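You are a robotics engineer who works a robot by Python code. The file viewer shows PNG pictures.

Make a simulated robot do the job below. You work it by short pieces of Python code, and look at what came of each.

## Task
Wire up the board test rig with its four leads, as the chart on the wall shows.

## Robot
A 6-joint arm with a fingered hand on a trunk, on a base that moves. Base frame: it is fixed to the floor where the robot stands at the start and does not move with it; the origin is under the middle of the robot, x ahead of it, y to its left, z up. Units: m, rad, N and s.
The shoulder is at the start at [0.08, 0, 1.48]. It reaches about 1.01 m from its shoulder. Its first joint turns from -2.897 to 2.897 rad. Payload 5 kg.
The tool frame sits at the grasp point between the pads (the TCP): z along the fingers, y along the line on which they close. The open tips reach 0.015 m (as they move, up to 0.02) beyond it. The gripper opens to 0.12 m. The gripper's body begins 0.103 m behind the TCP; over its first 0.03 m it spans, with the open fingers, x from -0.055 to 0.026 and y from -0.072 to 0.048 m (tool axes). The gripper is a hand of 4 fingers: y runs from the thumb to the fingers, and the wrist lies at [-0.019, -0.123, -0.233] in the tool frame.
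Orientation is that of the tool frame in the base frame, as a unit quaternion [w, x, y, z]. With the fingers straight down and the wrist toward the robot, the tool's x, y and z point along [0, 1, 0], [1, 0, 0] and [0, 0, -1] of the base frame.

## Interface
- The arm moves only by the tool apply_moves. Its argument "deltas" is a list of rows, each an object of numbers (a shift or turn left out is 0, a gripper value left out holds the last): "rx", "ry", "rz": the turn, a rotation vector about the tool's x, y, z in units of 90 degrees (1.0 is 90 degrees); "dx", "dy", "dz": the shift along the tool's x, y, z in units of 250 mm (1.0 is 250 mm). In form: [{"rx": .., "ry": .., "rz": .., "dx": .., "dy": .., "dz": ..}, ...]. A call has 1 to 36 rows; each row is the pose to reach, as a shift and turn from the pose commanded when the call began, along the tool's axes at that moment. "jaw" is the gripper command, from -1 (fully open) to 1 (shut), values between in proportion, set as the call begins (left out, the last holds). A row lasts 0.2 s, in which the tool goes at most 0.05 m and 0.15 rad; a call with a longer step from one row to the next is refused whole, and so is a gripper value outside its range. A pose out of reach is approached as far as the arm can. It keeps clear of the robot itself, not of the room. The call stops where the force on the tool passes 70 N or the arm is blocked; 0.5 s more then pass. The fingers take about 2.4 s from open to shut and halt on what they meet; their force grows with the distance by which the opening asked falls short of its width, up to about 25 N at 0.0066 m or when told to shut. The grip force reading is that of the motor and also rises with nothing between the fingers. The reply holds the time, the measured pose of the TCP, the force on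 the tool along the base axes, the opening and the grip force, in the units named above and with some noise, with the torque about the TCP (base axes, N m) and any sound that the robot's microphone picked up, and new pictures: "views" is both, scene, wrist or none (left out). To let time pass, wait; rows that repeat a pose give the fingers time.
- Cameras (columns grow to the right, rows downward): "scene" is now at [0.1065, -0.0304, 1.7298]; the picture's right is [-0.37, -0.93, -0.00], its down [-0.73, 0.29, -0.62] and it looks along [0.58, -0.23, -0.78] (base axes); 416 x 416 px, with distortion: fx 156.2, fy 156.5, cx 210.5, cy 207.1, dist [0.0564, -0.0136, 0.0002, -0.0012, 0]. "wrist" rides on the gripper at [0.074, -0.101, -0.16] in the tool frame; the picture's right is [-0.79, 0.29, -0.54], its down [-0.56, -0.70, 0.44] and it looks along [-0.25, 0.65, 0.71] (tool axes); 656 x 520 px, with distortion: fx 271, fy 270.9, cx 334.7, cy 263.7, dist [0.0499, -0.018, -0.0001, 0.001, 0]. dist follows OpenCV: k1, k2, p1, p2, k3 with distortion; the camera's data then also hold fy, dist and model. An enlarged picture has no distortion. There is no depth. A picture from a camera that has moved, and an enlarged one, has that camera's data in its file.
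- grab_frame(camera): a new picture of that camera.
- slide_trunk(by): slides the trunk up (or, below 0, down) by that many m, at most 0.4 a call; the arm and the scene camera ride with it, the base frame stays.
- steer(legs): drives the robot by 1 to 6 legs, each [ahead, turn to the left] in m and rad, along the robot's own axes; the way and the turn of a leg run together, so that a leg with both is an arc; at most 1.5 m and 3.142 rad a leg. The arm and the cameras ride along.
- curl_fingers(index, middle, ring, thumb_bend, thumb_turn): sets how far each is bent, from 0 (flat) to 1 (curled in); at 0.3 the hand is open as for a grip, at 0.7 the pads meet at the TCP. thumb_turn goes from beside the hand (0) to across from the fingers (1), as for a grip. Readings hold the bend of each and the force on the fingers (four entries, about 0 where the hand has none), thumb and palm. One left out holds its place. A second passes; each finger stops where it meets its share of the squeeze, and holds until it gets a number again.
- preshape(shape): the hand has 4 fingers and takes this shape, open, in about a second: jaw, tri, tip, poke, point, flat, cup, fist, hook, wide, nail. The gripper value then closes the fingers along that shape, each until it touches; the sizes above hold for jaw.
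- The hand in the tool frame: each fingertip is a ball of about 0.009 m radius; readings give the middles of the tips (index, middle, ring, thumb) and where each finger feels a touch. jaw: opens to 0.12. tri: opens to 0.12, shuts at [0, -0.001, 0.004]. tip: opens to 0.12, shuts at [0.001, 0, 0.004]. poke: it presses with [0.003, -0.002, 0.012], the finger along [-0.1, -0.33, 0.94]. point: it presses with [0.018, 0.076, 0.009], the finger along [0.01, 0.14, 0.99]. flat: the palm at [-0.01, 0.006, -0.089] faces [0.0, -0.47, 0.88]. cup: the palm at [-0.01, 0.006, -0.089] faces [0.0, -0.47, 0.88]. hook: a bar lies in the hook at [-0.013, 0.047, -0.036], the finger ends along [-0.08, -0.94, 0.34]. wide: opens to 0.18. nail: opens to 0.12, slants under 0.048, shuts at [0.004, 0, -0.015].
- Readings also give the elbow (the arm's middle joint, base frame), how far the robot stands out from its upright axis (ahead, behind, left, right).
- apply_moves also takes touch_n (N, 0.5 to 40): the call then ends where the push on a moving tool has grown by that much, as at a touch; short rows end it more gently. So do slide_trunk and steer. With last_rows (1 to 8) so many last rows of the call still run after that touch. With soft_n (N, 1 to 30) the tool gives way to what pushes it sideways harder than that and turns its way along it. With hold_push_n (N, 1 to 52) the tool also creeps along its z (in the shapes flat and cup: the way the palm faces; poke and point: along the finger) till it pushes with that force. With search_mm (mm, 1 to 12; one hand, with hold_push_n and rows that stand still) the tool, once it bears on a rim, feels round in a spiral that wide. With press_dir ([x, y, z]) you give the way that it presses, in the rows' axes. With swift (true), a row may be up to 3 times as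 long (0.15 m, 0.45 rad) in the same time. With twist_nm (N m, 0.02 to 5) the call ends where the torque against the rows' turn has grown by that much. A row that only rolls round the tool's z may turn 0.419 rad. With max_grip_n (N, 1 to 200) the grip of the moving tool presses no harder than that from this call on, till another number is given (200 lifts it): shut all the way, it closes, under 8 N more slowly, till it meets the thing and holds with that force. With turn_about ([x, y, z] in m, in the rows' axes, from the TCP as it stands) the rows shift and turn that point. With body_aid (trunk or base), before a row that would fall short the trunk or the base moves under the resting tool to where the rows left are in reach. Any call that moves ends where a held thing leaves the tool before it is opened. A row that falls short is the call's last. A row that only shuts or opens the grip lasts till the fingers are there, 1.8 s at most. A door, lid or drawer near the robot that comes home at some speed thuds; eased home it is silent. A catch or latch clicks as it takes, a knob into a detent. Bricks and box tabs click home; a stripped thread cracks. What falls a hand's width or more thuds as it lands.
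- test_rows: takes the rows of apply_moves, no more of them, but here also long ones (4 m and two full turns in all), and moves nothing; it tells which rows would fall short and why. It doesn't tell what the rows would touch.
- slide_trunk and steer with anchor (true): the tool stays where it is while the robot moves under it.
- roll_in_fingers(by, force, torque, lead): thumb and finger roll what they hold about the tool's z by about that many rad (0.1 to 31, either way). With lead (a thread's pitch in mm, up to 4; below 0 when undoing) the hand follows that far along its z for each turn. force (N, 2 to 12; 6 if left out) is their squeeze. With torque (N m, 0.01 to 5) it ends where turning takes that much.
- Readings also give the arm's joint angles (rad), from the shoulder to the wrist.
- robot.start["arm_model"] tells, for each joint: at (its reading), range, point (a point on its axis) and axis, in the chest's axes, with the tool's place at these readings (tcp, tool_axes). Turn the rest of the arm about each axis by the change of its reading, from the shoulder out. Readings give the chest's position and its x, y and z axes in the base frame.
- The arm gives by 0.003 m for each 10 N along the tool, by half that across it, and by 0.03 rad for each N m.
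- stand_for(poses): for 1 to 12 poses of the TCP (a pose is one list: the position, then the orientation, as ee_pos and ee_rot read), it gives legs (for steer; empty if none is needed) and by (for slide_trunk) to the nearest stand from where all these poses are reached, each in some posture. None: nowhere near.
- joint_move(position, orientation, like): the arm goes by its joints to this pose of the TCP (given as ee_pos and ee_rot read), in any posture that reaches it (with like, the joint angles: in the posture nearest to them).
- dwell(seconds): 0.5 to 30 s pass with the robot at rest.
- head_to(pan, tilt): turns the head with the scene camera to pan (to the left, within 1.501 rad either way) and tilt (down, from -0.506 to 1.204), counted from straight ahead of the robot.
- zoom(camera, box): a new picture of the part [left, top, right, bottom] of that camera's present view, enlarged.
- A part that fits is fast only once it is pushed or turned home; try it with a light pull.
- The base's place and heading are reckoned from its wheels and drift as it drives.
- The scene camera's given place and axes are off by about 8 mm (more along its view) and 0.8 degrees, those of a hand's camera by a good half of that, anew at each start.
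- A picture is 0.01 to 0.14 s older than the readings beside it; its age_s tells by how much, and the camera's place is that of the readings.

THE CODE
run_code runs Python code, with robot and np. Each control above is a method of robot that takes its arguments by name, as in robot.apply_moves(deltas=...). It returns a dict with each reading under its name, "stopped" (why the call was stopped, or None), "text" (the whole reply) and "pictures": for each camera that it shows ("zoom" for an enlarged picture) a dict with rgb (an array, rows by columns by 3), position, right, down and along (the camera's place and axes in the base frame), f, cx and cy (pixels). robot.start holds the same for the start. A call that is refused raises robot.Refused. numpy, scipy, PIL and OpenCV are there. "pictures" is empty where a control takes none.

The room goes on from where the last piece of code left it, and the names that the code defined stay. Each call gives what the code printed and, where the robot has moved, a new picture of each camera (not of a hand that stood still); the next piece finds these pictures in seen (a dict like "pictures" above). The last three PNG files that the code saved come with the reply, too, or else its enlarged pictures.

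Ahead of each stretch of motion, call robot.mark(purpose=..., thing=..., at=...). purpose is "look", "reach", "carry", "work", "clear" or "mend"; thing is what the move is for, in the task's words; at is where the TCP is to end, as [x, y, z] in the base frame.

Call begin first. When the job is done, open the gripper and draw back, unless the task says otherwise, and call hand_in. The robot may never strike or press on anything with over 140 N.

Request:
begin()

```text
The code runs in /workdir/runs/start0.
clock: 0.0
ee_pos: [0.0786, -0.5903, 1.0513]
ee_rot: [0.0, 0.707, 0.707, 0.0]
contact_force: [-1.1, 1.2, -0.6]
moment: [0.0, 0.01, -0.02]
opening: 0.1198
grip_force: 0.1
shape: jaw
bend: [0.3, 0.3, 0.3, 0.3, 0.97]
finger forces: [0.0, 0.0, 0.0, 0.0, 0.0, 0.1]
fingertips: [[0.0081, 0.0678, 0.0035], [-0.014, 0.0692, 0.0056], [-0.0361, 0.0687, -0.0001], [-0.0005, -0.0688, 0.0021]]
joint angles: [1.772, 0.702, 0.0, 1.248, 0.702, -1.99, -1.489]
elbow: [0.0225, -0.2847, 1.1948]
trunk travel left (down, up): [-0.759, 0.081]
robot x, y, heading: [0.0033, -0.0006, 0.0]
stands out: [0.296, 0.296, 0.338, 0.655]
chest position: [0.0001, -0.0006, 1.4803]
chest axes: [[1.0, 0.0, 0.0], [0.0, 1.0, 0.0002], [0.0, -0.0002, 1.0]]
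head pan, tilt: [-0.374, 0.899]
at 0 s; pictures: scene, wrist
```

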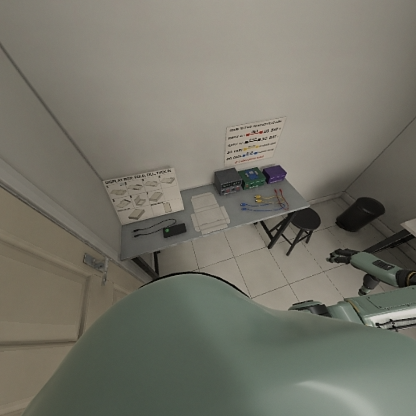

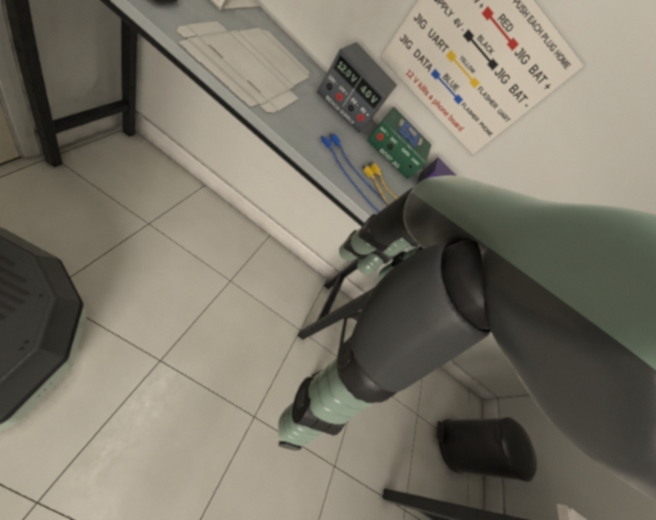

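```python
print(robot.start.keys())
print(robot.start['arm_model'])
for k,v in robot.start['pictures'].items():
    print(k,{a:b for a,b in v.items() if a!='rgb'})
from PIL import Image
def save(p,name):
    Image.fromarray(p['rgb']).save(name)
z1=robot.zoom(camera='scene',box=[215,105,295,185]); save(z1['pictures']['zoom'],'z1.png')
z2=robot.zoom(camera='scene',box=[205,150,305,230]); save(z2['pictures']['zoom'],'z2.png')
z3=robot.zoom(camera='wrist',box=[370,0,600,170]); save(z3['pictures']['zoom'],'z3.png')
print(z1['text'])
print({a:b for a,b in z1['pictures']['zoom'].items() if a!='rgb'}, z1['pictures']['zoom']['rgb'].shape)
```

```text
dict_keys(['stopped', 'text', 'clock', 'ee_pos', 'ee_rot', 'contact_force', 'moment', 'opening', 'grip_force', 'shape', 'bend', 'finger forces', 'fingertips', 'joint angles', 'elbow', 'trunk travel left (down, up)', 'robot x, y, heading', 'stands out', 'chest position', 'chest axes', 'head pan, tilt', 'pictures', 'arm_model'])
{'at': [1.77133, 0.70145, 0.0, 1.24826, 0.7018, -1.98985, -1.48894], 'range': [[-2.86234, 2.86234], [-1.15192, 2.16421], [0.0, 0.0], [0.03491, 2.56563], [-2.86234, 2.86234], [-2.00713, 2.00713], [-3.00197, 3.00197]], 'point': [[0.08, 0.0003, 0.1051], [0.08, 0.0003, 0.0001], [0.0643, -0.0769, -0.0932], [0.0217, -0.2862, -0.2859], [-0.0012, -0.3992, -0.2816], [-0.044, -0.6096, -0.1961], [-0.0019, -0.6096, -0.252]], 'axis': [[0.0, -0.0002, -1.0], [-0.9799, 0.1992, -0.0001], [0.0, 0.0, 0.0], [-0.9799, 0.1992, -0.0001], [-0.1851, -0.9104, 0.3701], [-0.796, -0.0819, -0.5998], [0.6018, -0.0002, -0.7987]], 'slides': [False, False, False, False, False, False, False], 'tcp': [0.0789, -0.5902, -0.4291], 'tool_axes': [[-0.0001, 1.0, -0.0002], [1.0, 0.0001, 0.0], [0.0, -0.0002, -1.0]]}
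scene {'position': array([ 0.1065, -0.0304,  1.7298]), 'right': array([-3.655e-01, -9.308e-01, -2.000e-04]), 'down': array([-0.7281,  0.2861, -0.6229]), 'along': array([ 0.5798, -0.2275, -0.7823]), 'f': 156.2, 'cx': 210.5, 'cy': 207.1, 'fy': 156.5, 'dist': array([ 0.0564, -0.0136,  0.0002, -0.0012,  0.    ]), 'model': 'radial', 'age_s': 0.04}
wrist {'position': array([-0.0222, -0.516 ,  1.2099]), 'right': array([ 0.2878, -0.7891,  0.5428]), 'down': array([-0.6999, -0.5601, -0.4432]), 'along': array([ 0.6536, -0.2523, -0.7134]), 'f': 271.0, 'cx': 334.7, 'cy': 263.7, 'fy': 270.9, 'dist': array([ 0.0499, -0.018 , -0.0001,  0.001 ,  0.    ]), 'model': 'radial', 'age_s': 0.038}
5.28 times; it has an f, cx and cy of its own
{'position': array([ 0.1065, -0.0304,  1.7298]), 'right': array([-3.655e-01, -9.308e-01, -2.000e-04]), 'down': array([-0.7281,  0.2861, -0.6229]), 'along': array([ 0.5798, -0.2275, -0.7823]), 'f': 824.2, 'cx': -23.9, 'cy': 528.9, 'age_s': 0.04} (416, 416, 3)
at 0 s; pictures: z1.png, z2.png, z3.png
```

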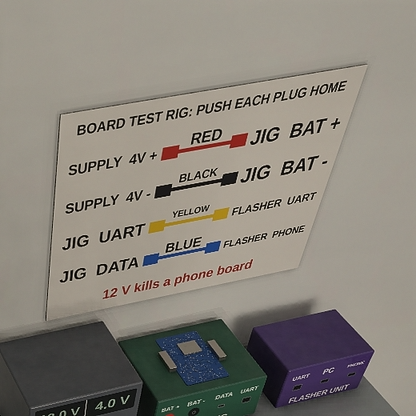

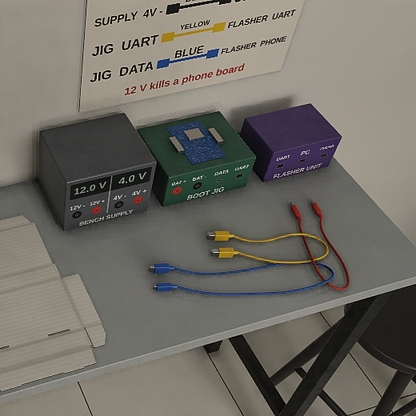

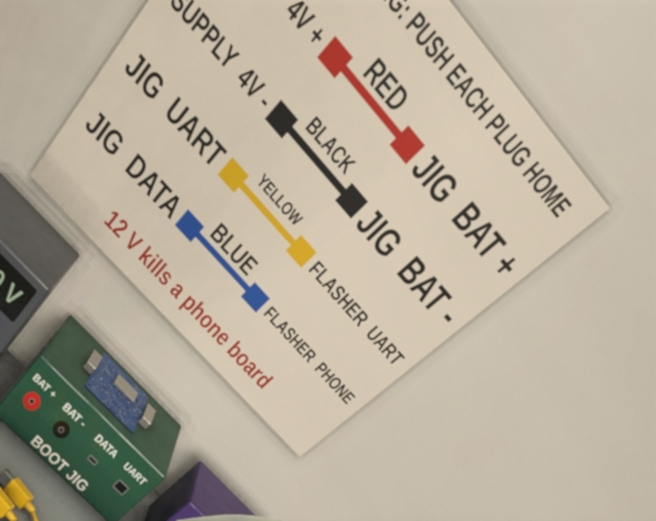

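```python
z1=robot.zoom(camera='scene',box=[120,190,200,270]); save(z1['pictures']['zoom'],'z1.png')
z2=robot.zoom(camera='scene',box=[90,140,330,300]); save(z2['pictures']['zoom'],'z2.png')
z3=robot.zoom(camera='scene',box=[235,160,295,220]); save(z3['pictures']['zoom'],'z3.png')
```

```text
at 0 s; pictures: z1.png, z2.png, z3.png
```

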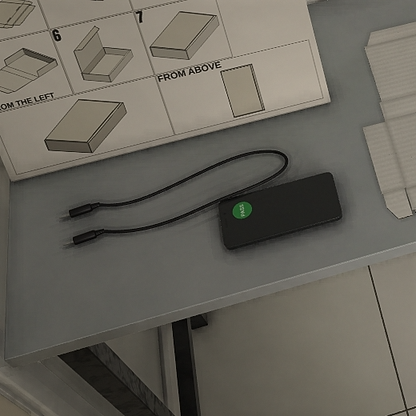

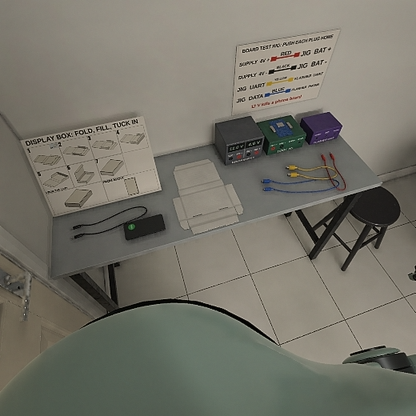

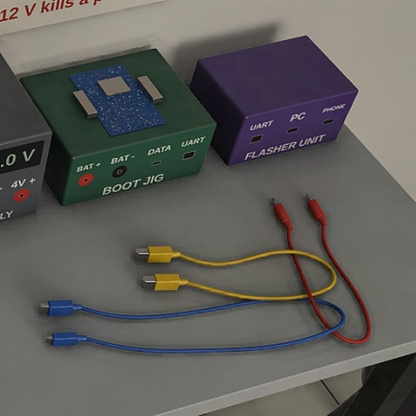

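```python
import cv2, numpy as np
from scipy.spatial.transform import Rotation as Rot
np.set_printoptions(precision=4,suppress=True,linewidth=150)
def camR(p): return np.array([p['right'],p['down'],p['along']]).T
def ray(p,u,v):
    f=p['f']; fy=p.get('fy',f)
    if p.get('dist') is not None:
        K=np.array([[f,0,p['cx']],[0,fy,p['cy']],[0,0,1.]])
        xy=cv2.undistortPointsIter(np.array([[[u,v]]],float),K,np.array(p['dist'],float),None,None,(3,100,1e-9))[0,0]
    else: xy=np.array([(u-p['cx'])/f,(v-p['cy'])/fy])
    d=camR(p)@np.array([xy[0],xy[1],1.]); return np.array(p['position']),d/np.linalg.norm(d)
def proj(p,X):
    X=np.atleast_2d(np.array(X,float)); c=(X-p['position'])@camR(p)
    f=p['f']; fy=p.get('fy',f)
    K=np.array([[f,0,p['cx']],[0,fy,p['cy']],[0,0,1.]])
    d=np.array(p['dist'],float) if p.get('dist') is not None else np.zeros(5)
    return cv2.projectPoints(c,np.zeros(3),np.zeros(3),K,d)[0][:,0]
def onz(p,u,v,z):
    o,d=ray(p,u,v); return o+d*(z-o[2])/d[2]
def tri(rays):
    A=np.zeros((3,3));b=np.zeros(3)
    for o,d in rays:
        M=np.eye(3)-np.outer(d,d);A+=M;b+=M@o
    X=np.linalg.solve(A,b)
    return X,[round(float(np.linalg.norm(np.cross(X-o,d))),4) for o,d in rays]
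def zoom(cam,box,name=None,up=2):
    p=robot.zoom(camera=cam,box=[float(b) for b in box])['pictures']['zoom']
    if name:
        im=Image.fromarray(p['rgb']); im=im.resize((im.width*up,im.height*up),Image.LANCZOS); im.save(name)
    p['up']=up
    return p
def zr(p,u,v):
    up=p.get('up',1); return ray(p,(u+.5)/up-.5,(v+.5)/up-.5)
def zz(p,u,v,z):
    o,d=zr(p,u,v); return o+d*(z-o[2])/d[2]
s0a=zoom('scene',[212,160,282,230],'z1.png')
w0a=zoom('wrist',[300,60,460,220],'z2.png')
print(w0a['rgb'].shape)
```

```text
(521, 656, 3)
at 0 s; pictures: z1.png, z2.png
```

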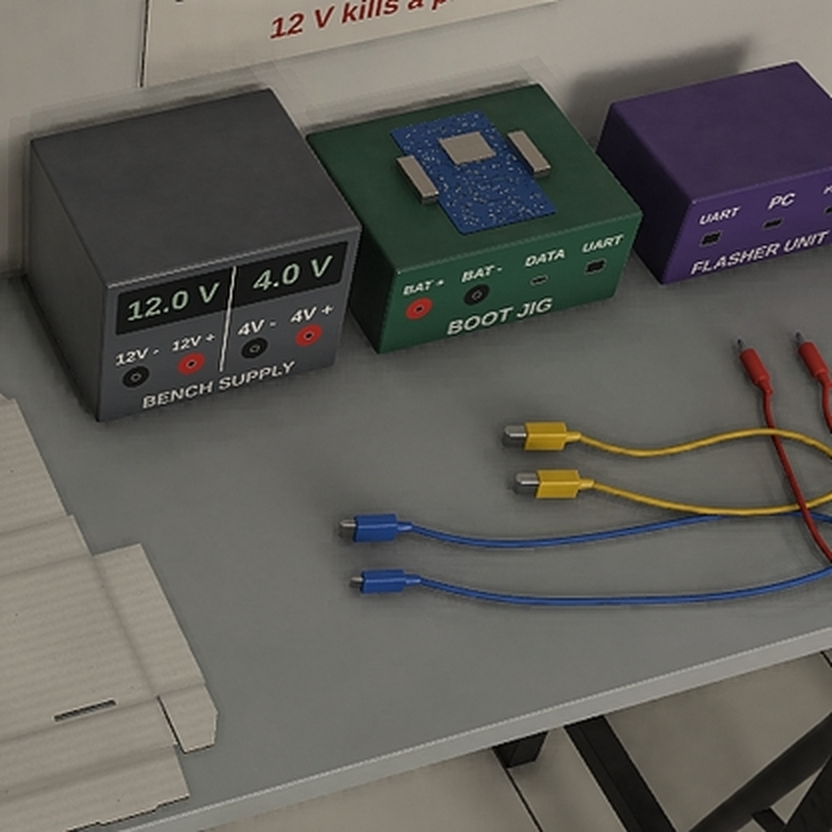

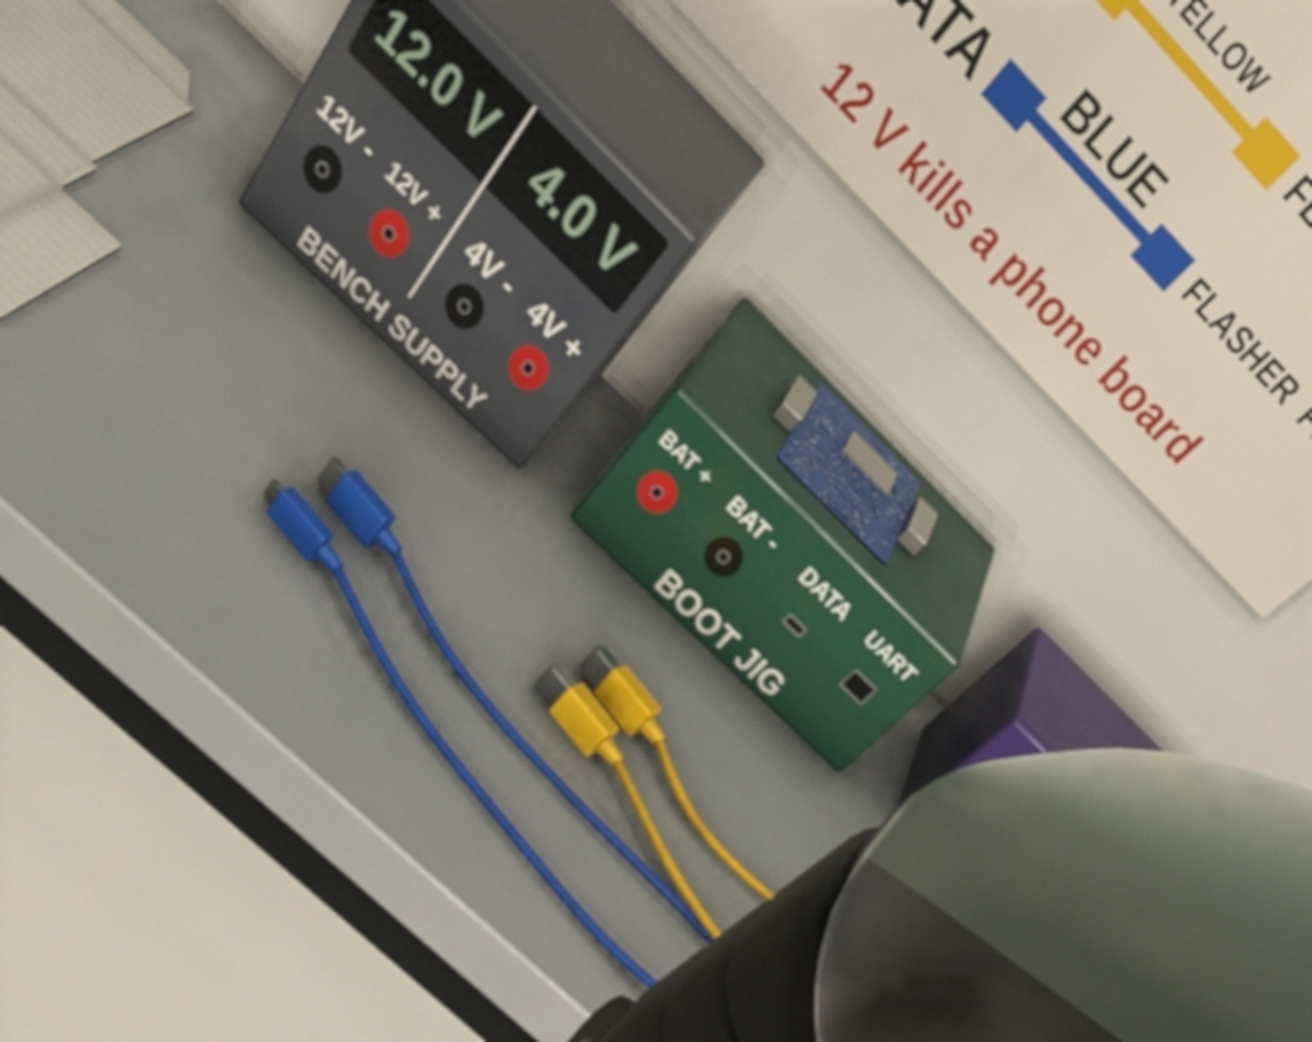

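```python
pairs={'12-':((135,377),(322,168)),'12+':((191,363),(389,233)),'4-':((254,348),(464,306)),'4+':((308,335),(528,368)),
'B+':((418,308),(657,492)),'B-':((476,295),(723,556)),'DATA':((539,280),(794,626)),'UART':((596,267),(858,687)),
'supBL':((99,421),(241,202)),'supBR':((338,364),(521,467)),'jigBL':((379,353),(573,516)),'jigBR':((613,295),(840,771)),
'supTR':((360,226),(693,239)),'jigTL':((395,272),(679,391)),'jigTR':((642,211),(956,663)),'jigTbackR':((541,84),(993,549)),
'blue1':((377,528),(360,509)),'blue2':((383,581),(299,524)),'y1':((546,436),(628,698)),'y2':((558,483),(583,719))}
P0={}
for k,(a,b) in pairs.items():
    X,e=tri([zr(s0a,*a),zr(w0a,*b)]);P0[k]=X;print(k,X,e)
S=robot.start['pictures']['scene']
zt=np.mean([P0[k][2] for k in ['supBL','supBR','jigBL','jigBR']]);print(zt)
for n,uv in {'tabFL':(120,261),'tabFR':(310,206),'tabBL':(122,224),'tabBR':(283,177),'blackplug':(136,233),'phone':(174,230)}.items(): print(n,onz(S,*uv,zt))
for n,uv in {'stool':(306,219)}.items(): print(n,onz(S,*uv,0.45),onz(S,*uv,0.6))
for n,uv in {'legL':(158,276),'legR':(268,249),'stoolleg':(287,255),'stoolleg2':(307,243),'bin':(355,222),'wallcorner':(344,194),'doorbottom':(145,284)}.items(): print(n,onz(S,*uv,0))
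```

```text
12- [ 0.847  -0.4216  0.8654] [0.0048, 0.0048]
12+ [ 0.8454 -0.4602  0.865 ] [0.0051, 0.0051]
4- [ 0.8434 -0.5043  0.8643] [0.0052, 0.0052]
4+ [ 0.8418 -0.5428  0.8636] [0.0053, 0.0053]
B+ [ 0.8387 -0.6229  0.8626] [0.0054, 0.0054]
B- [ 0.8358 -0.6652  0.8623] [0.0054, 0.0054]
DATA [ 0.8339 -0.7127  0.8613] [0.0056, 0.0056]
UART [ 0.8309 -0.7553  0.8614] [0.0057, 0.0057]
supBL [ 0.8493 -0.3992  0.8299] [0.0053, 0.0053]
supBR [ 0.8378 -0.5677  0.8301] [0.0063, 0.0063]
jigBL [ 0.8392 -0.6003  0.828 ] [0.0056, 0.0056]
jigBR [ 0.8331 -0.7814  0.8241] [0.0061, 0.0061]
supTR [ 0.8424 -0.5659  0.9492] [0.0055, 0.0055]
jigTL [ 0.8425 -0.601   0.8998] [0.0045, 0.0045]
jigTR [ 0.8342 -0.781   0.8992] [0.0064, 0.0064]
jigTbackR [ 0.9741 -0.7906  0.9013] [0.0056, 0.0056]
blue1 [ 0.6985 -0.5195  0.8355] [0.0065, 0.0065]
blue2 [ 0.6617 -0.5039  0.8334] [0.0065, 0.0065]
y1 [ 0.7283 -0.6591  0.8339] [0.0065, 0.0065]
y2 [ 0.6912 -0.6447  0.8329] [0.007, 0.007]
0.8280114270957624
tabFL [0.5989 0.329  0.828 ]
tabFR [ 0.5192 -0.9716  0.828 ]
tabBL [0.857  0.3103 0.828 ]
tabBR [ 0.8541 -0.9935  0.828 ]
blackplug [0.7522 0.2314 0.828 ]
phone [0.6837 0.0012 0.828 ]
stool [ 0.5784 -1.2128  0.45  ] [ 0.5231 -1.0742  0.6   ]
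legL [0.7399 0.3048 0.    ]
legR [ 0.5694 -0.9271  0.    ]
stoolleg [ 0.4348 -1.0833  0.    ]
stoolleg2 [ 0.4712 -1.3946  0.    ]
bin [ 0.4892 -2.1612  0.    ]
wallcorner [ 0.8999 -2.4495  0.    ]
doorbottom [0.7133 0.4361 0.    ]
at 0 s; pictures: none, as the robot has not moved
```

```python
zoom('scene',[316,225,416,325],'z1.png')
zoom('scene',[250,180,300,230],'z2.png')
zoom('scene',[126,215,166,255],'z3.png')
AM=robot.start['arm_model']
q_at=np.array(AM['at']);PT=np.array(AM['point']);AX=np.array(AM['axis']);RG=np.array(AM['range'])
def fk(q,full=False):
    R=np.eye(3);t=np.zeros(3);pts=[]
    for i in range(7):
        pts.append(R@PT[i]+t)
        if np.linalg.norm(AX[i])<.5: continue
        Ri=Rot.from_rotvec(AX[i]/np.linalg.norm(AX[i])*(q[i]-q_at[i])).as_matrix()
        ti=PT[i]-Ri@PT[i]
        t=R@ti+t;R=R@Ri
    p=R@np.array(AM['tcp'])+t;Rt=R@np.array(AM['tool_axes']).T
    return (p,Rt,np.array(pts)) if full else (p,Rt)
from scipy.optimize import least_squares
idx=[0,1,3,4,5,6]
def ik(p,R,q0):
    def f(x):
        q=np.zeros(7);q[idx]=x;pp,RR=fk(q)
        return np.r_[pp-p,0.3*Rot.from_matrix(RR.T@R).as_rotvec()]
    s=least_squares(f,np.clip(np.array(q0)[idx],RG[idx,0]+1e-4,RG[idx,1]-1e-4),bounds=(RG[idx,0],RG[idx,1]))
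    q=np.zeros(7);q[idx]=s.x;return q,np.linalg.norm(s.fun)
def toolR(yaw,tilt):
    # yaw: heading of plug nose (tool x) ; tilt: fingers lean toward the nose
    R0=np.array([[1,0,0],[0,-1,0],[0,0,-1.]]).T
    return Rot.from_euler('z',yaw,degrees=True).as_matrix()@R0@Rot.from_euler('y',tilt,degrees=True).as_matrix()
def quat(R):
    x,y,z,w=Rot.from_matrix(R).as_quat();return [w,x,y,z]
def q2R(q): return Rot.from_quat([q[1],q[2],q[3],q[0]]).as_matrix()
print(toolR(0,20))
print(fk(q_at,True))
for n,uv in {'red1':(275,190),'red2':(281,190)}.items(): print(n,onz(S,*uv,0.835))
for n,uv in {'t2':(365,252),'t2b':(400,222),'t2c':(416,260)}.items(): print(n,onz(S,*uv,0),onz(S,*uv,0.75))
```

```text
[[ 0.9397  0.      0.342 ]
 [ 0.     -1.      0.    ]
 [ 0.342   0.     -0.9397]]
(array([ 0.0789, -0.5902, -0.4291]), array([[-0.0001,  1.    ,  0.    ],
       [ 1.    ,  0.0001, -0.0002],
       [-0.0002,  0.    , -1.    ]]), array([[ 0.08  ,  0.0003,  0.1051],
       [ 0.08  ,  0.0003,  0.0001],
       [ 0.0643, -0.0769, -0.0932],
       [ 0.0217, -0.2862, -0.2859],
       [-0.0012, -0.3992, -0.2816],
       [-0.044 , -0.6096, -0.1961],
       [-0.0019, -0.6096, -0.252 ]]))
red1 [ 0.7436 -0.8312  0.835 ]
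red2 [ 0.7262 -0.8746  0.835 ]
t2 [ 0.1629 -1.9064 -0.    ] [ 0.1384 -1.093   0.75  ]
t2b [ 0.293  -2.6695  0.    ] [ 0.2121 -1.5252  0.75  ]
t2c [-0.0886 -2.32   -0.    ] [-0.004  -1.3273  0.75  ]
at 0 s; pictures: z1.png, z2.png, z3.png
```

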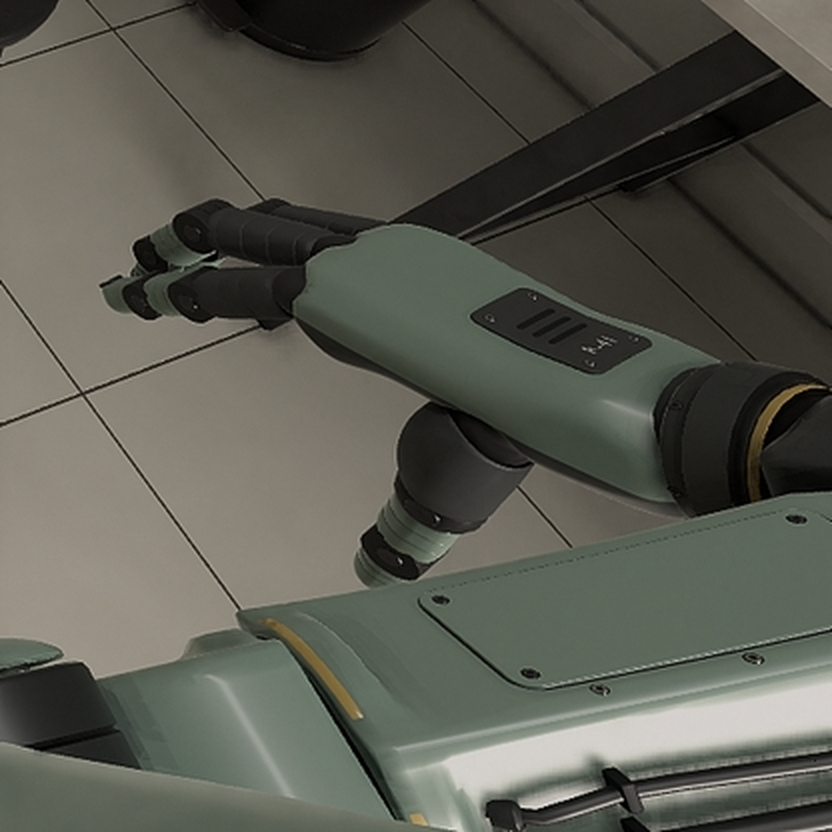

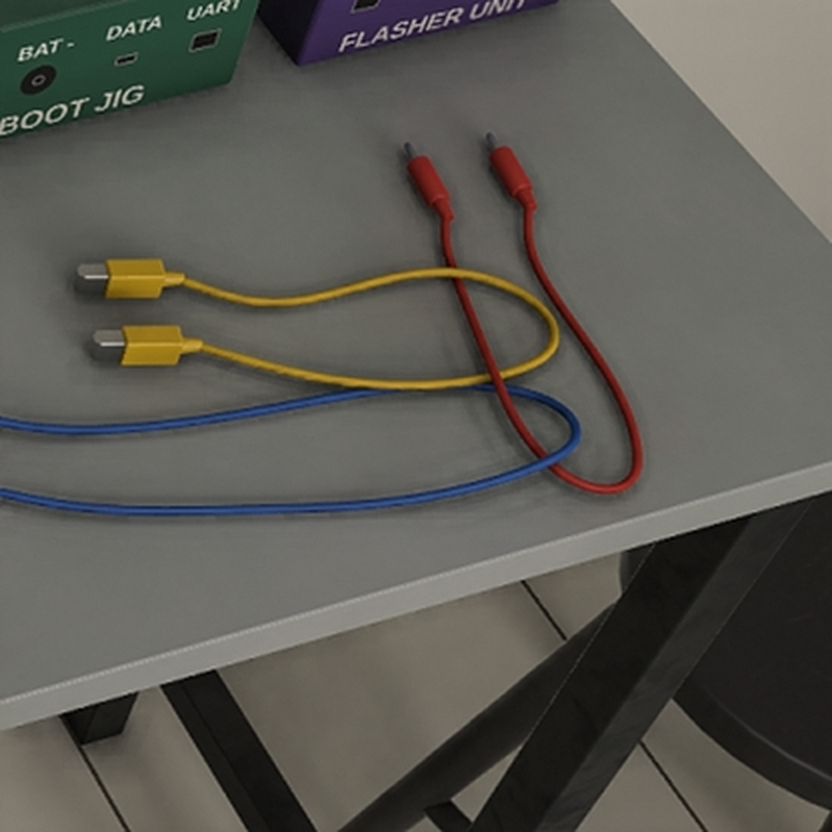

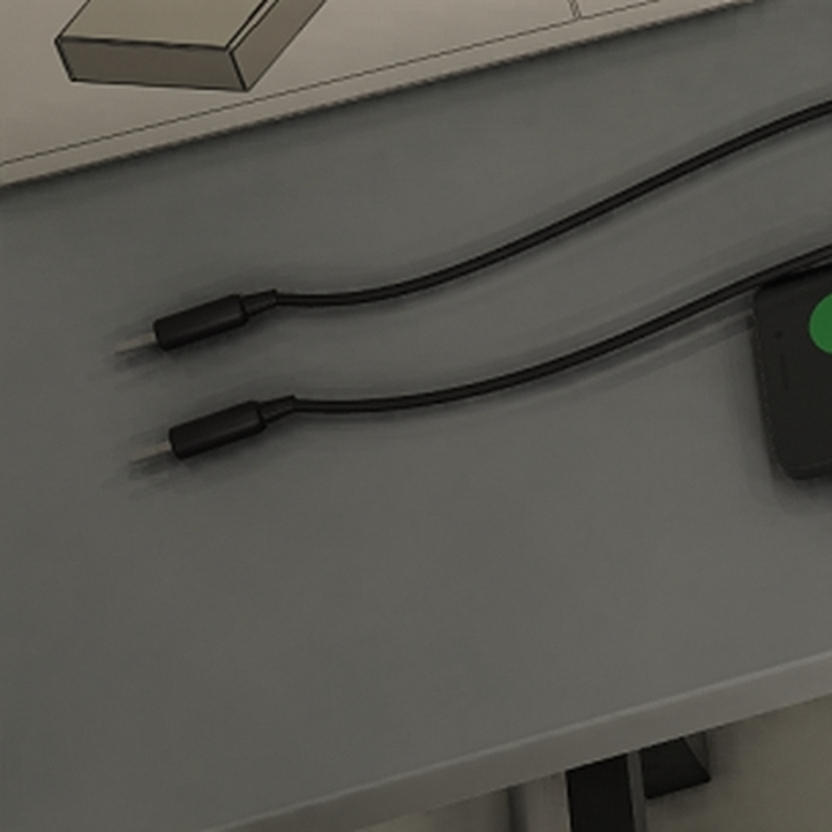

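```python
def ikb(p,R,stand,zc,q0=None):
    Rb=Rot.from_euler('z',stand[2]).as_matrix(); o=np.array([stand[0],stand[1],zc])
    pl=Rb.T@(np.array(p)-o);Rl=Rb.T@R
    seeds=[q0] if q0 is not None else []
    a=-np.arctan2(pl[1],pl[0]-0.08)
    seeds+=[[a,0.7,0,1.2,r,s,t] for r,s,t in [(0.7,-1.5,-1.5),(0,-1.2,0),(-0.7,-1.5,0),(0.7,-1.2,0)]]
    best=None
    for s in seeds:
        q,e=ik(pl,Rl,s)
        if best is None or e<best[1]-1e-5: best=(q,e)
        if e<1e-4: break
    return best
keys={'redpick':([0.726,-0.875,0.835],toolR(-3,0)),'redlift':([0.58,-0.85,1.33],toolR(-3,0)),'redlay':([0.76,-0.15,1.28],toolR(-3,0)),
's4-':([0.82,-0.504,0.863],toolR(-3,0)),'sB-':([0.815,-0.665,0.863],toolR(-3,0)),'phone':([0.8,-0.96,0.863],toolR(-3,0)),'phone20':([0.8,-0.96,0.863],toolR(-3,20)),
'y1':([0.728,-0.66,0.835],toolR(87,0)),'b2':([0.66,-0.5,0.835],toolR(87,0)),'k':([0.77,0.23,0.835],toolR(87,0)),'klift':([0.72,0.05,1.35],toolR(87,0))}
for stand,zc in [((0.24,-0.4,0),1.40),((0.26,-0.35,0),1.35),((0.22,-0.6,0),1.48)]:
    print(stand,zc)
    for k,(p,R) in keys.items():
        q,e=ikb(p,R,stand,zc);print('  ',k,q[idx].round(2),round(e,4))
```

```text
(0.24, -0.4, 0) 1.4
   redpick [ 0.73  0.38  1.4  -0.5  -1.36  0.89] 0.0
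   redlift [ 0.8   0.78  2.17 -0.79 -2.01  0.12] 0.1279
   redlay [-0.84  0.74  1.92 -1.59 -2.01  0.94] 0.2354
   s4- [-0.04  0.29  1.61 -0.68 -1.89  1.44] 0.0
   sB- [ 0.29  0.33  1.56 -0.63 -1.69  1.2 ] 0.0
   phone [ 0.75  0.72  0.89 -0.51 -1.21  0.96] 0.0
   phone20 [ 0.84  0.53  1.17 -0.27 -1.03  0.96] 0.0
   y1 [ 0.77  0.05  1.85  0.41 -1.4  -0.68] 0.0
   b2 [ 0.48 -0.32  2.2   0.26 -1.29 -0.43] 0.0
   k [-1.08  1.03  0.21 -0.68 -1.01  1.44] 0.018
   klift [-1.07  1.02  1.73 -0.88 -2.01  0.39] 0.0982
(0.26, -0.35, 0) 1.35
   redpick [ 0.82  0.45  1.43 -0.45 -1.42  0.76] 0.0
   redlift [ 0.91  0.96  1.98 -0.71 -2.01  0.08] 0.1289
   redlay [-0.88  0.9   2.12 -2.01 -2.01  0.4 ] 0.2149
   s4- [ 0.07  0.28  1.78 -0.7  -1.95  1.25] 0.0
   sB- [ 0.39  0.35  1.67 -0.61 -1.74  1.03] 0.0
   phone [ 0.83  0.8   0.89 -0.47 -1.24  0.85] 0.0
   phone20 [ 0.92  0.62  1.17 -0.21 -1.09  0.85] 0.0
   y1 [ 0.89  0.14  1.89  0.46 -1.56 -0.73] 0.0
   b2 [ 0.69 -0.25  2.3   0.37 -1.51 -0.56] 0.0
   k [-1.08  0.74  0.93 -0.59 -1.39  1.15] 0.0
   klift [-1.12  1.03  1.9  -1.09 -2.01  0.19] 0.1307
(0.22, -0.6, 0) 1.48
   redpick [ 0.35  0.15  1.49 -0.62 -1.45  1.29] 0.0
   redlift [ 0.22  0.4   2.57 -1.28 -2.01  0.21] 0.1435
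   redlay [-0.9   1.57  0.03 -0.42 -2.01  2.38] 0.0654
   s4- [-0.41  0.45  1.13 -0.6  -1.85  1.94] 0.0
   sB- [-0.12  0.32  1.34 -0.65 -1.74  1.65] 0.0
   phone [ 0.45  0.42  1.19 -0.6  -1.36  1.23] 0.0
   phone20 [ 0.52  0.22  1.41 -0.49 -1.09  1.33] 0.0
   y1 [ 0.24 -0.17  1.84  0.13 -1.04 -0.21] 0.0
   b2 [-0.35 -0.32  1.96 -0.28 -1.06  0.47] 0.0
   k [-1.14  0.99  0.21 -0.72 -0.76  1.56] 0.1941
   klift [-1.14  1.32  0.88 -0.62 -1.86  0.9 ] 0.0
at 0 s; pictures: none, as the robot has not moved
```

```python
from scipy.spatial.transform import Slerp, RotationSpline
from scipy.interpolate import PchipInterpolator
ST={'r':robot.start}
def upd(r):
    if 'ee_pos' in r: ST['r']=r
    return r
def cur():
    r=ST['r']; return np.array(r['ee_pos'],float),q2R(r['ee_rot'])
def show(r,keys=('stopped','clock','ee_pos','contact_force','moment','opening','grip_force','fingertips','finger forces','joint angles','chest position')):
    for k in keys: print(k,':',r.get(k))
def row_of(p0,R0,p,R):
    d=R0.T@(p-p0)/0.25; rv=Rot.from_matrix(R0.T@R).as_rotvec()/(np.pi/2)
    return dict(dx=float(d[0]),dy=float(d[1]),dz=float(d[2]),rx=float(rv[0]),ry=float(rv[1]),rz=float(rv[2]))
def plan(wps,v=0.04,w=0.12,start=None):
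    p0,R0=cur() if start is None else start
    Ps=[p0];Rs=[R0]
    for p,R in wps: Ps.append(np.array(p,float));Rs.append(Rs[-1] if R is None else R)
    s=[0]
    for i in range(1,len(Ps)):
        s.append(s[-1]+max(np.linalg.norm(Ps[i]-Ps[i-1])/v,Rot.from_matrix(Rs[i-1].T@Rs[i]).magnitude()/w,1e-3))
    s=np.array(s);fp=PchipInterpolator(s,np.array(Ps));fr=Slerp(s,Rot.from_matrix(np.array(Rs)))
    # re-parametrise by step cost, ease in and out
    ss=np.linspace(0,s[-1],600);pp=fp(ss);rr=fr(ss)
    c=np.r_[0,np.cumsum(np.maximum(np.linalg.norm(np.diff(pp,axis=0),axis=1)/v,(rr[:-1].inv()*rr[1:]).magnitude()/w)+1e-9)]
    n=max(1,int(np.ceil(c[-1]+ (1.3 if c[-1]>1.5 else 0))))
    wts=np.ones(n)
    if n>=3: wts[0]=0.5;wts[-1]=0.35
    if n>=6: wts[-2]=0.8
    u=np.cumsum(wts)/wts.sum()*c[-1]
    sv=np.clip(np.interp(u,c,ss),0,s[-1])
    return [(fp(x),fr(x).as_matrix()) for x in sv]
def go(wps,v=0.04,w=0.12,test=False,hold=0,**kw):
    poses=plan(wps,v,w);poses+= [poses[-1]]*hold
    if test:
        p0,R0=cur();k=max(1,int(np.ceil(len(poses)/36)));ps=poses[::-1][::k][::-1]
        return robot.test_rows(deltas=[row_of(p0,R0,*x) for x in ps])['text']
    while poses:
        p0,R0=cur();ch=poses[:36];poses=poses[36:]
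        k=dict(kw)
        if poses: k.pop('views',None)
        r=upd(robot.apply_moves(deltas=[row_of(p0,R0,*x) for x in ch],**k))
        if r['stopped']: print('STOPPED',r['stopped']);break
    return r
p0,R0=cur()
print(go([([0.36,-0.42,1.08],R0)],test=True))
robot.mark(purpose='reach',thing='red lead',at=[0.62,-0.78,1.08])
r=go([([0.36,-0.42,1.08],R0)]);show(r)
r=upd(robot.preshape(shape='nail'));print(r['text'])
r=upd(robot.steer(legs=[[0,-0.945],[0.444,0],[0,0.885]]));print(r['text'])
```

```text
would fall short: row 3, 4 (row 3: joint 5 at its end (1 is at the shoulder); short by 0.038 m and 0.0 rad; another posture of the arm reaches the last pose; with body_aid the robot looks for a place from which the rows are in reach)
fingertips at the last pose, as now bent (base frame): [[0.428, -0.412, 1.075], [0.429, -0.434, 1.074], [0.429, -0.456, 1.079], [0.291, -0.42, 1.077]]
stopped : None
clock : 1.2
ee_pos : [0.1295, -0.5612, 1.0539]
contact_force : [0.2, 0.1, -0.5]
moment : [-0.01, 0.0, -0.01]
opening : 0.1196
grip_force : 0.1
fingertips : [[0.0081, 0.0678, 0.0035], [-0.014, 0.0692, 0.0056], [-0.0361, 0.0687, -0.0001], [-0.0005, -0.0688, 0.0021]]
finger forces : [0.1, 0.0, 0.1, 0.0, 0.0, 0.1]
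joint angles : [1.698, 0.611, 0.0, 1.428, 0.721, -2.012, -1.37]
chest position : [0.0004, -0.0004, 1.4803]
clock: 2.1
ee_pos: [0.1291, -0.5616, 1.054]
ee_rot: [0.0, 0.707, 0.707, 0.0]
contact_force: [0.1, -0.8, 0.0]
moment: [0.0, 0.03, -0.02]
opening: 0.1128
grip_force: 0.0
shape: nail
bend: [0.31, 0.92, 0.92, 0.3, 0.97]
finger forces: [0.1, 0.1, 0.0, 0.1, 0.0, 0.0]
fingertips: [[-0.0005, 0.0681, 0.0032], [-0.0122, -0.0043, -0.053], [-0.0327, -0.0089, -0.0605], [-0.0003, -0.0699, 0.0019]]
joint angles: [1.698, 0.611, 0.0, 1.428, 0.721, -2.012, -1.368]
elbow: [0.047, -0.2609, 1.1692]
trunk travel left (down, up): [-0.759, 0.081]
robot x, y, heading: [0.0033, -0.0006, 0.0]
stands out: [0.296, 0.296, 0.338, 0.631]
chest position: [-0.0001, -0.0008, 1.4803]
chest axes: [[1.0, 0.0, 0.0002], [0.0, 1.0, 0.0003], [-0.0002, -0.0003, 1.0]]
head pan, tilt: [-0.374, 0.899]
clock: 10.7
ee_pos: [0.3708, -0.9278, 1.0539]
ee_rot: [0.001, 0.72, 0.694, 0.0]
contact_force: [-0.5, 0.6, 0.1]
moment: [0.02, 0.01, -0.03]
opening: 0.1128
grip_force: 0.1
shape: nail
bend: [0.31, 0.93, 0.95, 0.3, 0.97]
finger forces: [0.0, 0.0, 0.1, 0.0, 0.1, 0.0]
fingertips: [[-0.0005, 0.0681, 0.0032], [-0.0121, -0.0043, -0.0548], [-0.0327, -0.008, -0.0649], [-0.0003, -0.0699, 0.0019]]
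joint angles: [1.698, 0.609, 0.0, 1.429, 0.721, -2.009, -1.368]
elbow: [0.2975, -0.6249, 1.1655]
trunk travel left (down, up): [-0.759, 0.081]
robot x, y, heading: [0.2622, -0.3621, -0.038]
stands out: [0.296, 0.296, 0.338, 0.631]
chest position: [0.2611, -0.3609, 1.4802]
chest axes: [[0.9994, -0.0356, 0.0003], [0.0356, 0.9994, 0.0003], [-0.0003, -0.0003, 1.0]]
head pan, tilt: [-0.374, 0.899]
at 11 s; pictures: scene, wrist
```

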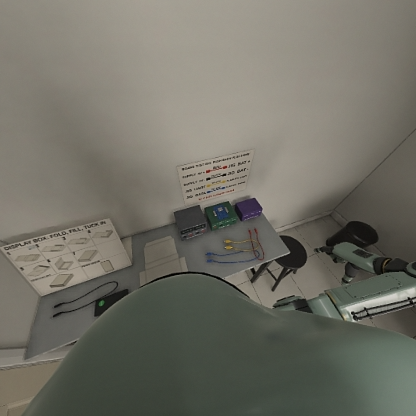

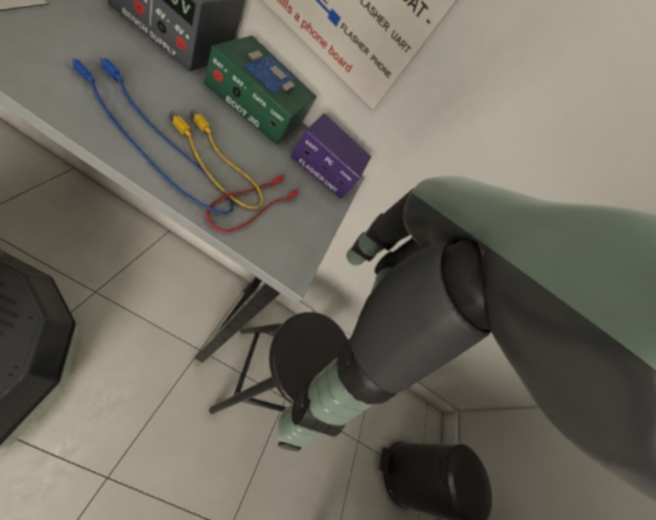

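```python
import pickle
wA=zoom('wrist',[105,0,305,160],'z1.png')
wB=zoom('wrist',[230,100,380,220],'z2.png')
sA=zoom('scene',[172,190,268,286],'z3.png')
print({a:b for a,b in wA.items() if a!='rgb'})
print({a:b for a,b in sA.items() if a!='rgb'})
```

```text
{'position': array([ 0.2708, -0.8489,  1.2137]), 'right': array([ 0.2576, -0.7975,  0.5456]), 'down': array([-0.7215, -0.5344, -0.4404]), 'along': array([ 0.6427, -0.2802, -0.713 ]), 'f': 911.1, 'cx': 752.9, 'cy': 860.3, 'age_s': 0.032, 'up': 2}
{'position': array([ 0.3665, -0.3946,  1.7298]), 'right': array([-0.3993, -0.9168, -0.0002]), 'down': array([-0.7172,  0.3125, -0.6229]), 'along': array([ 0.5711, -0.2486, -0.7823]), 'f': 680.6, 'cx': 166.9, 'cy': 75.8, 'age_s': 0.054, 'up': 2}
at 14 s; pictures: z1.png, z2.png, z3.png
```

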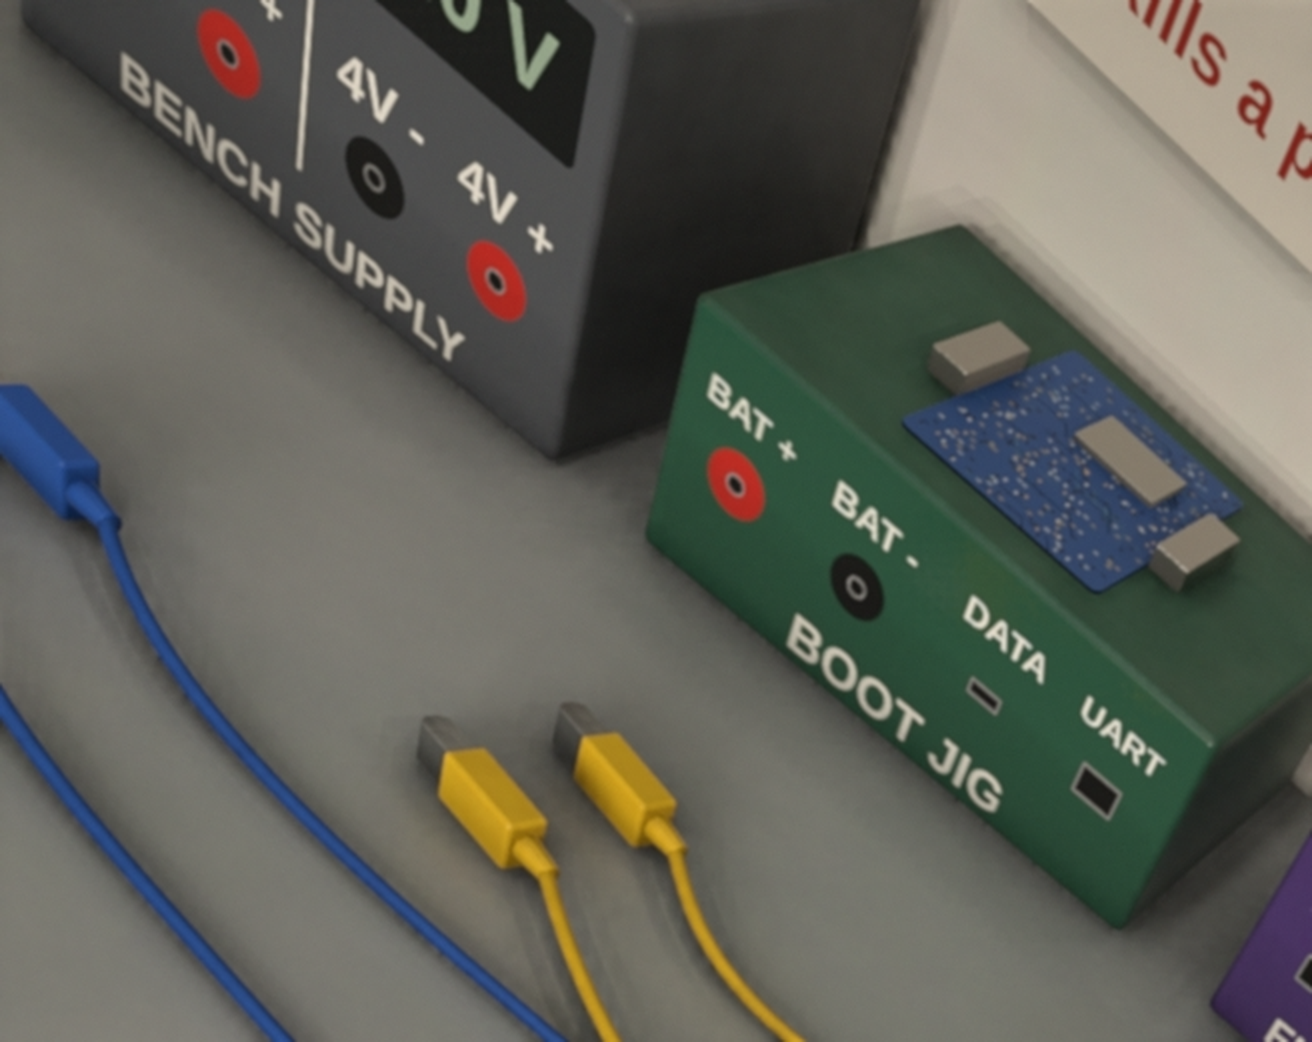

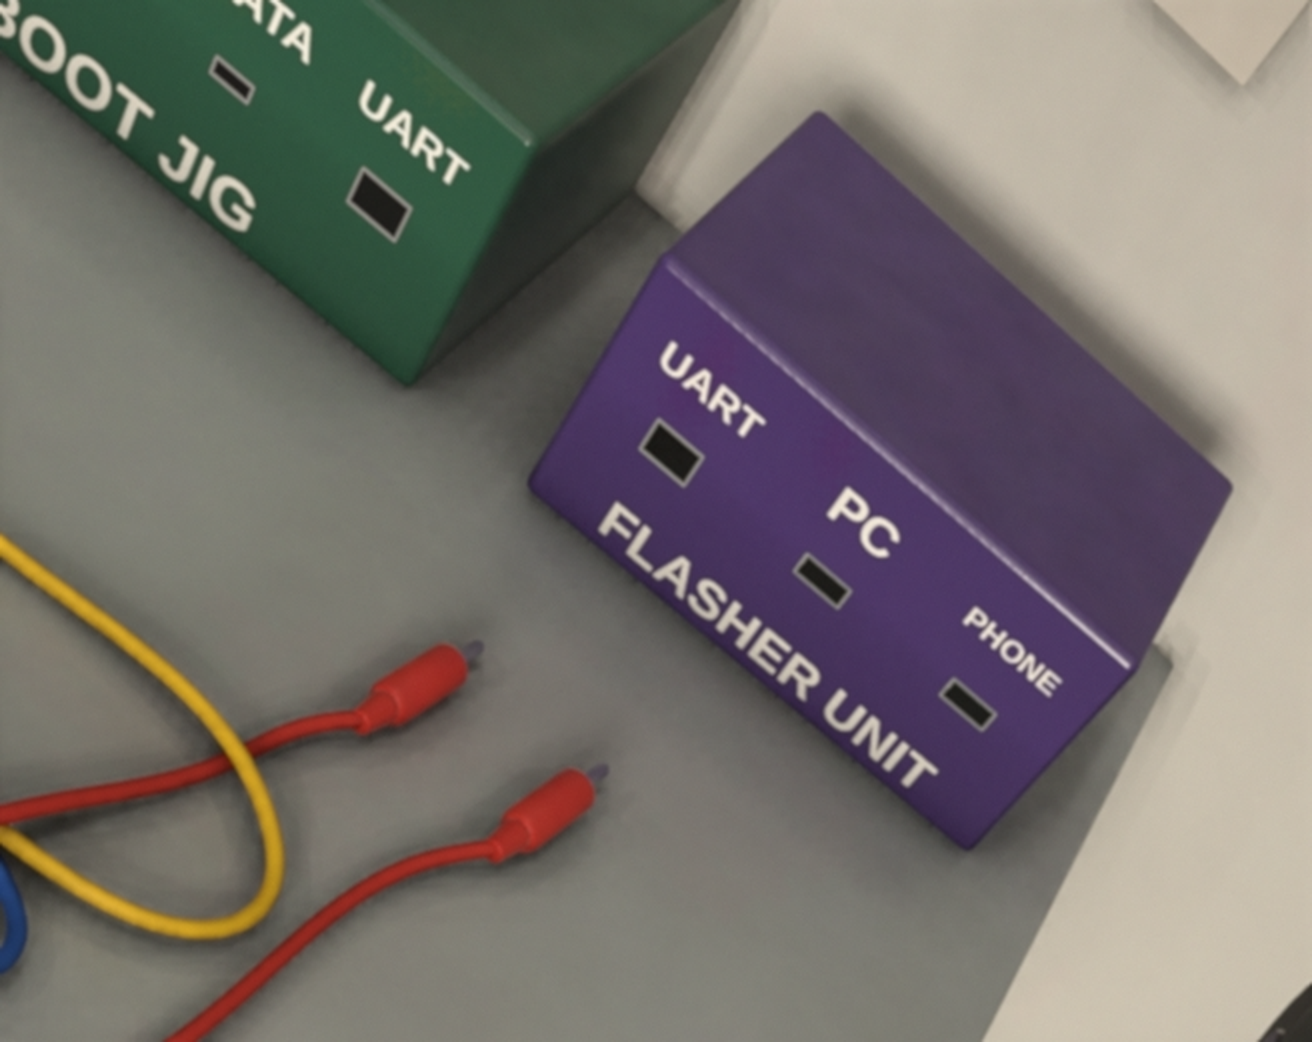

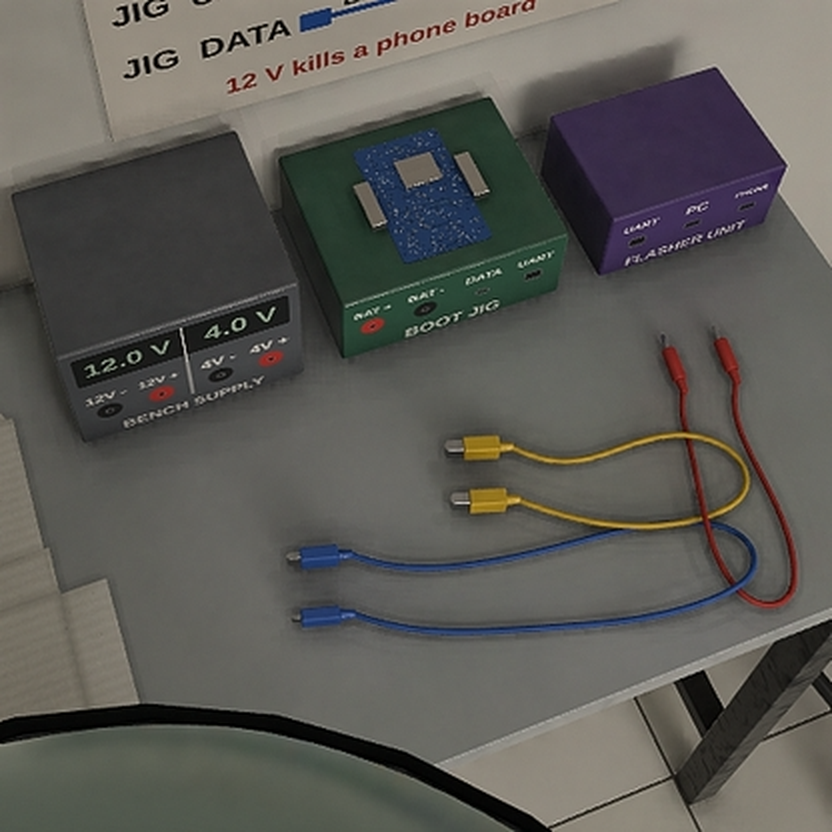

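```python
wC=zoom('wrist',[50,35,160,122],'z1.png')
wD=zoom('wrist',[140,85,250,172],'z2.png')
sB=zoom('scene',[198,228,248,278],'z3.png')
```

```text
at 17 s; pictures: z1.png, z2.png, z3.png
```

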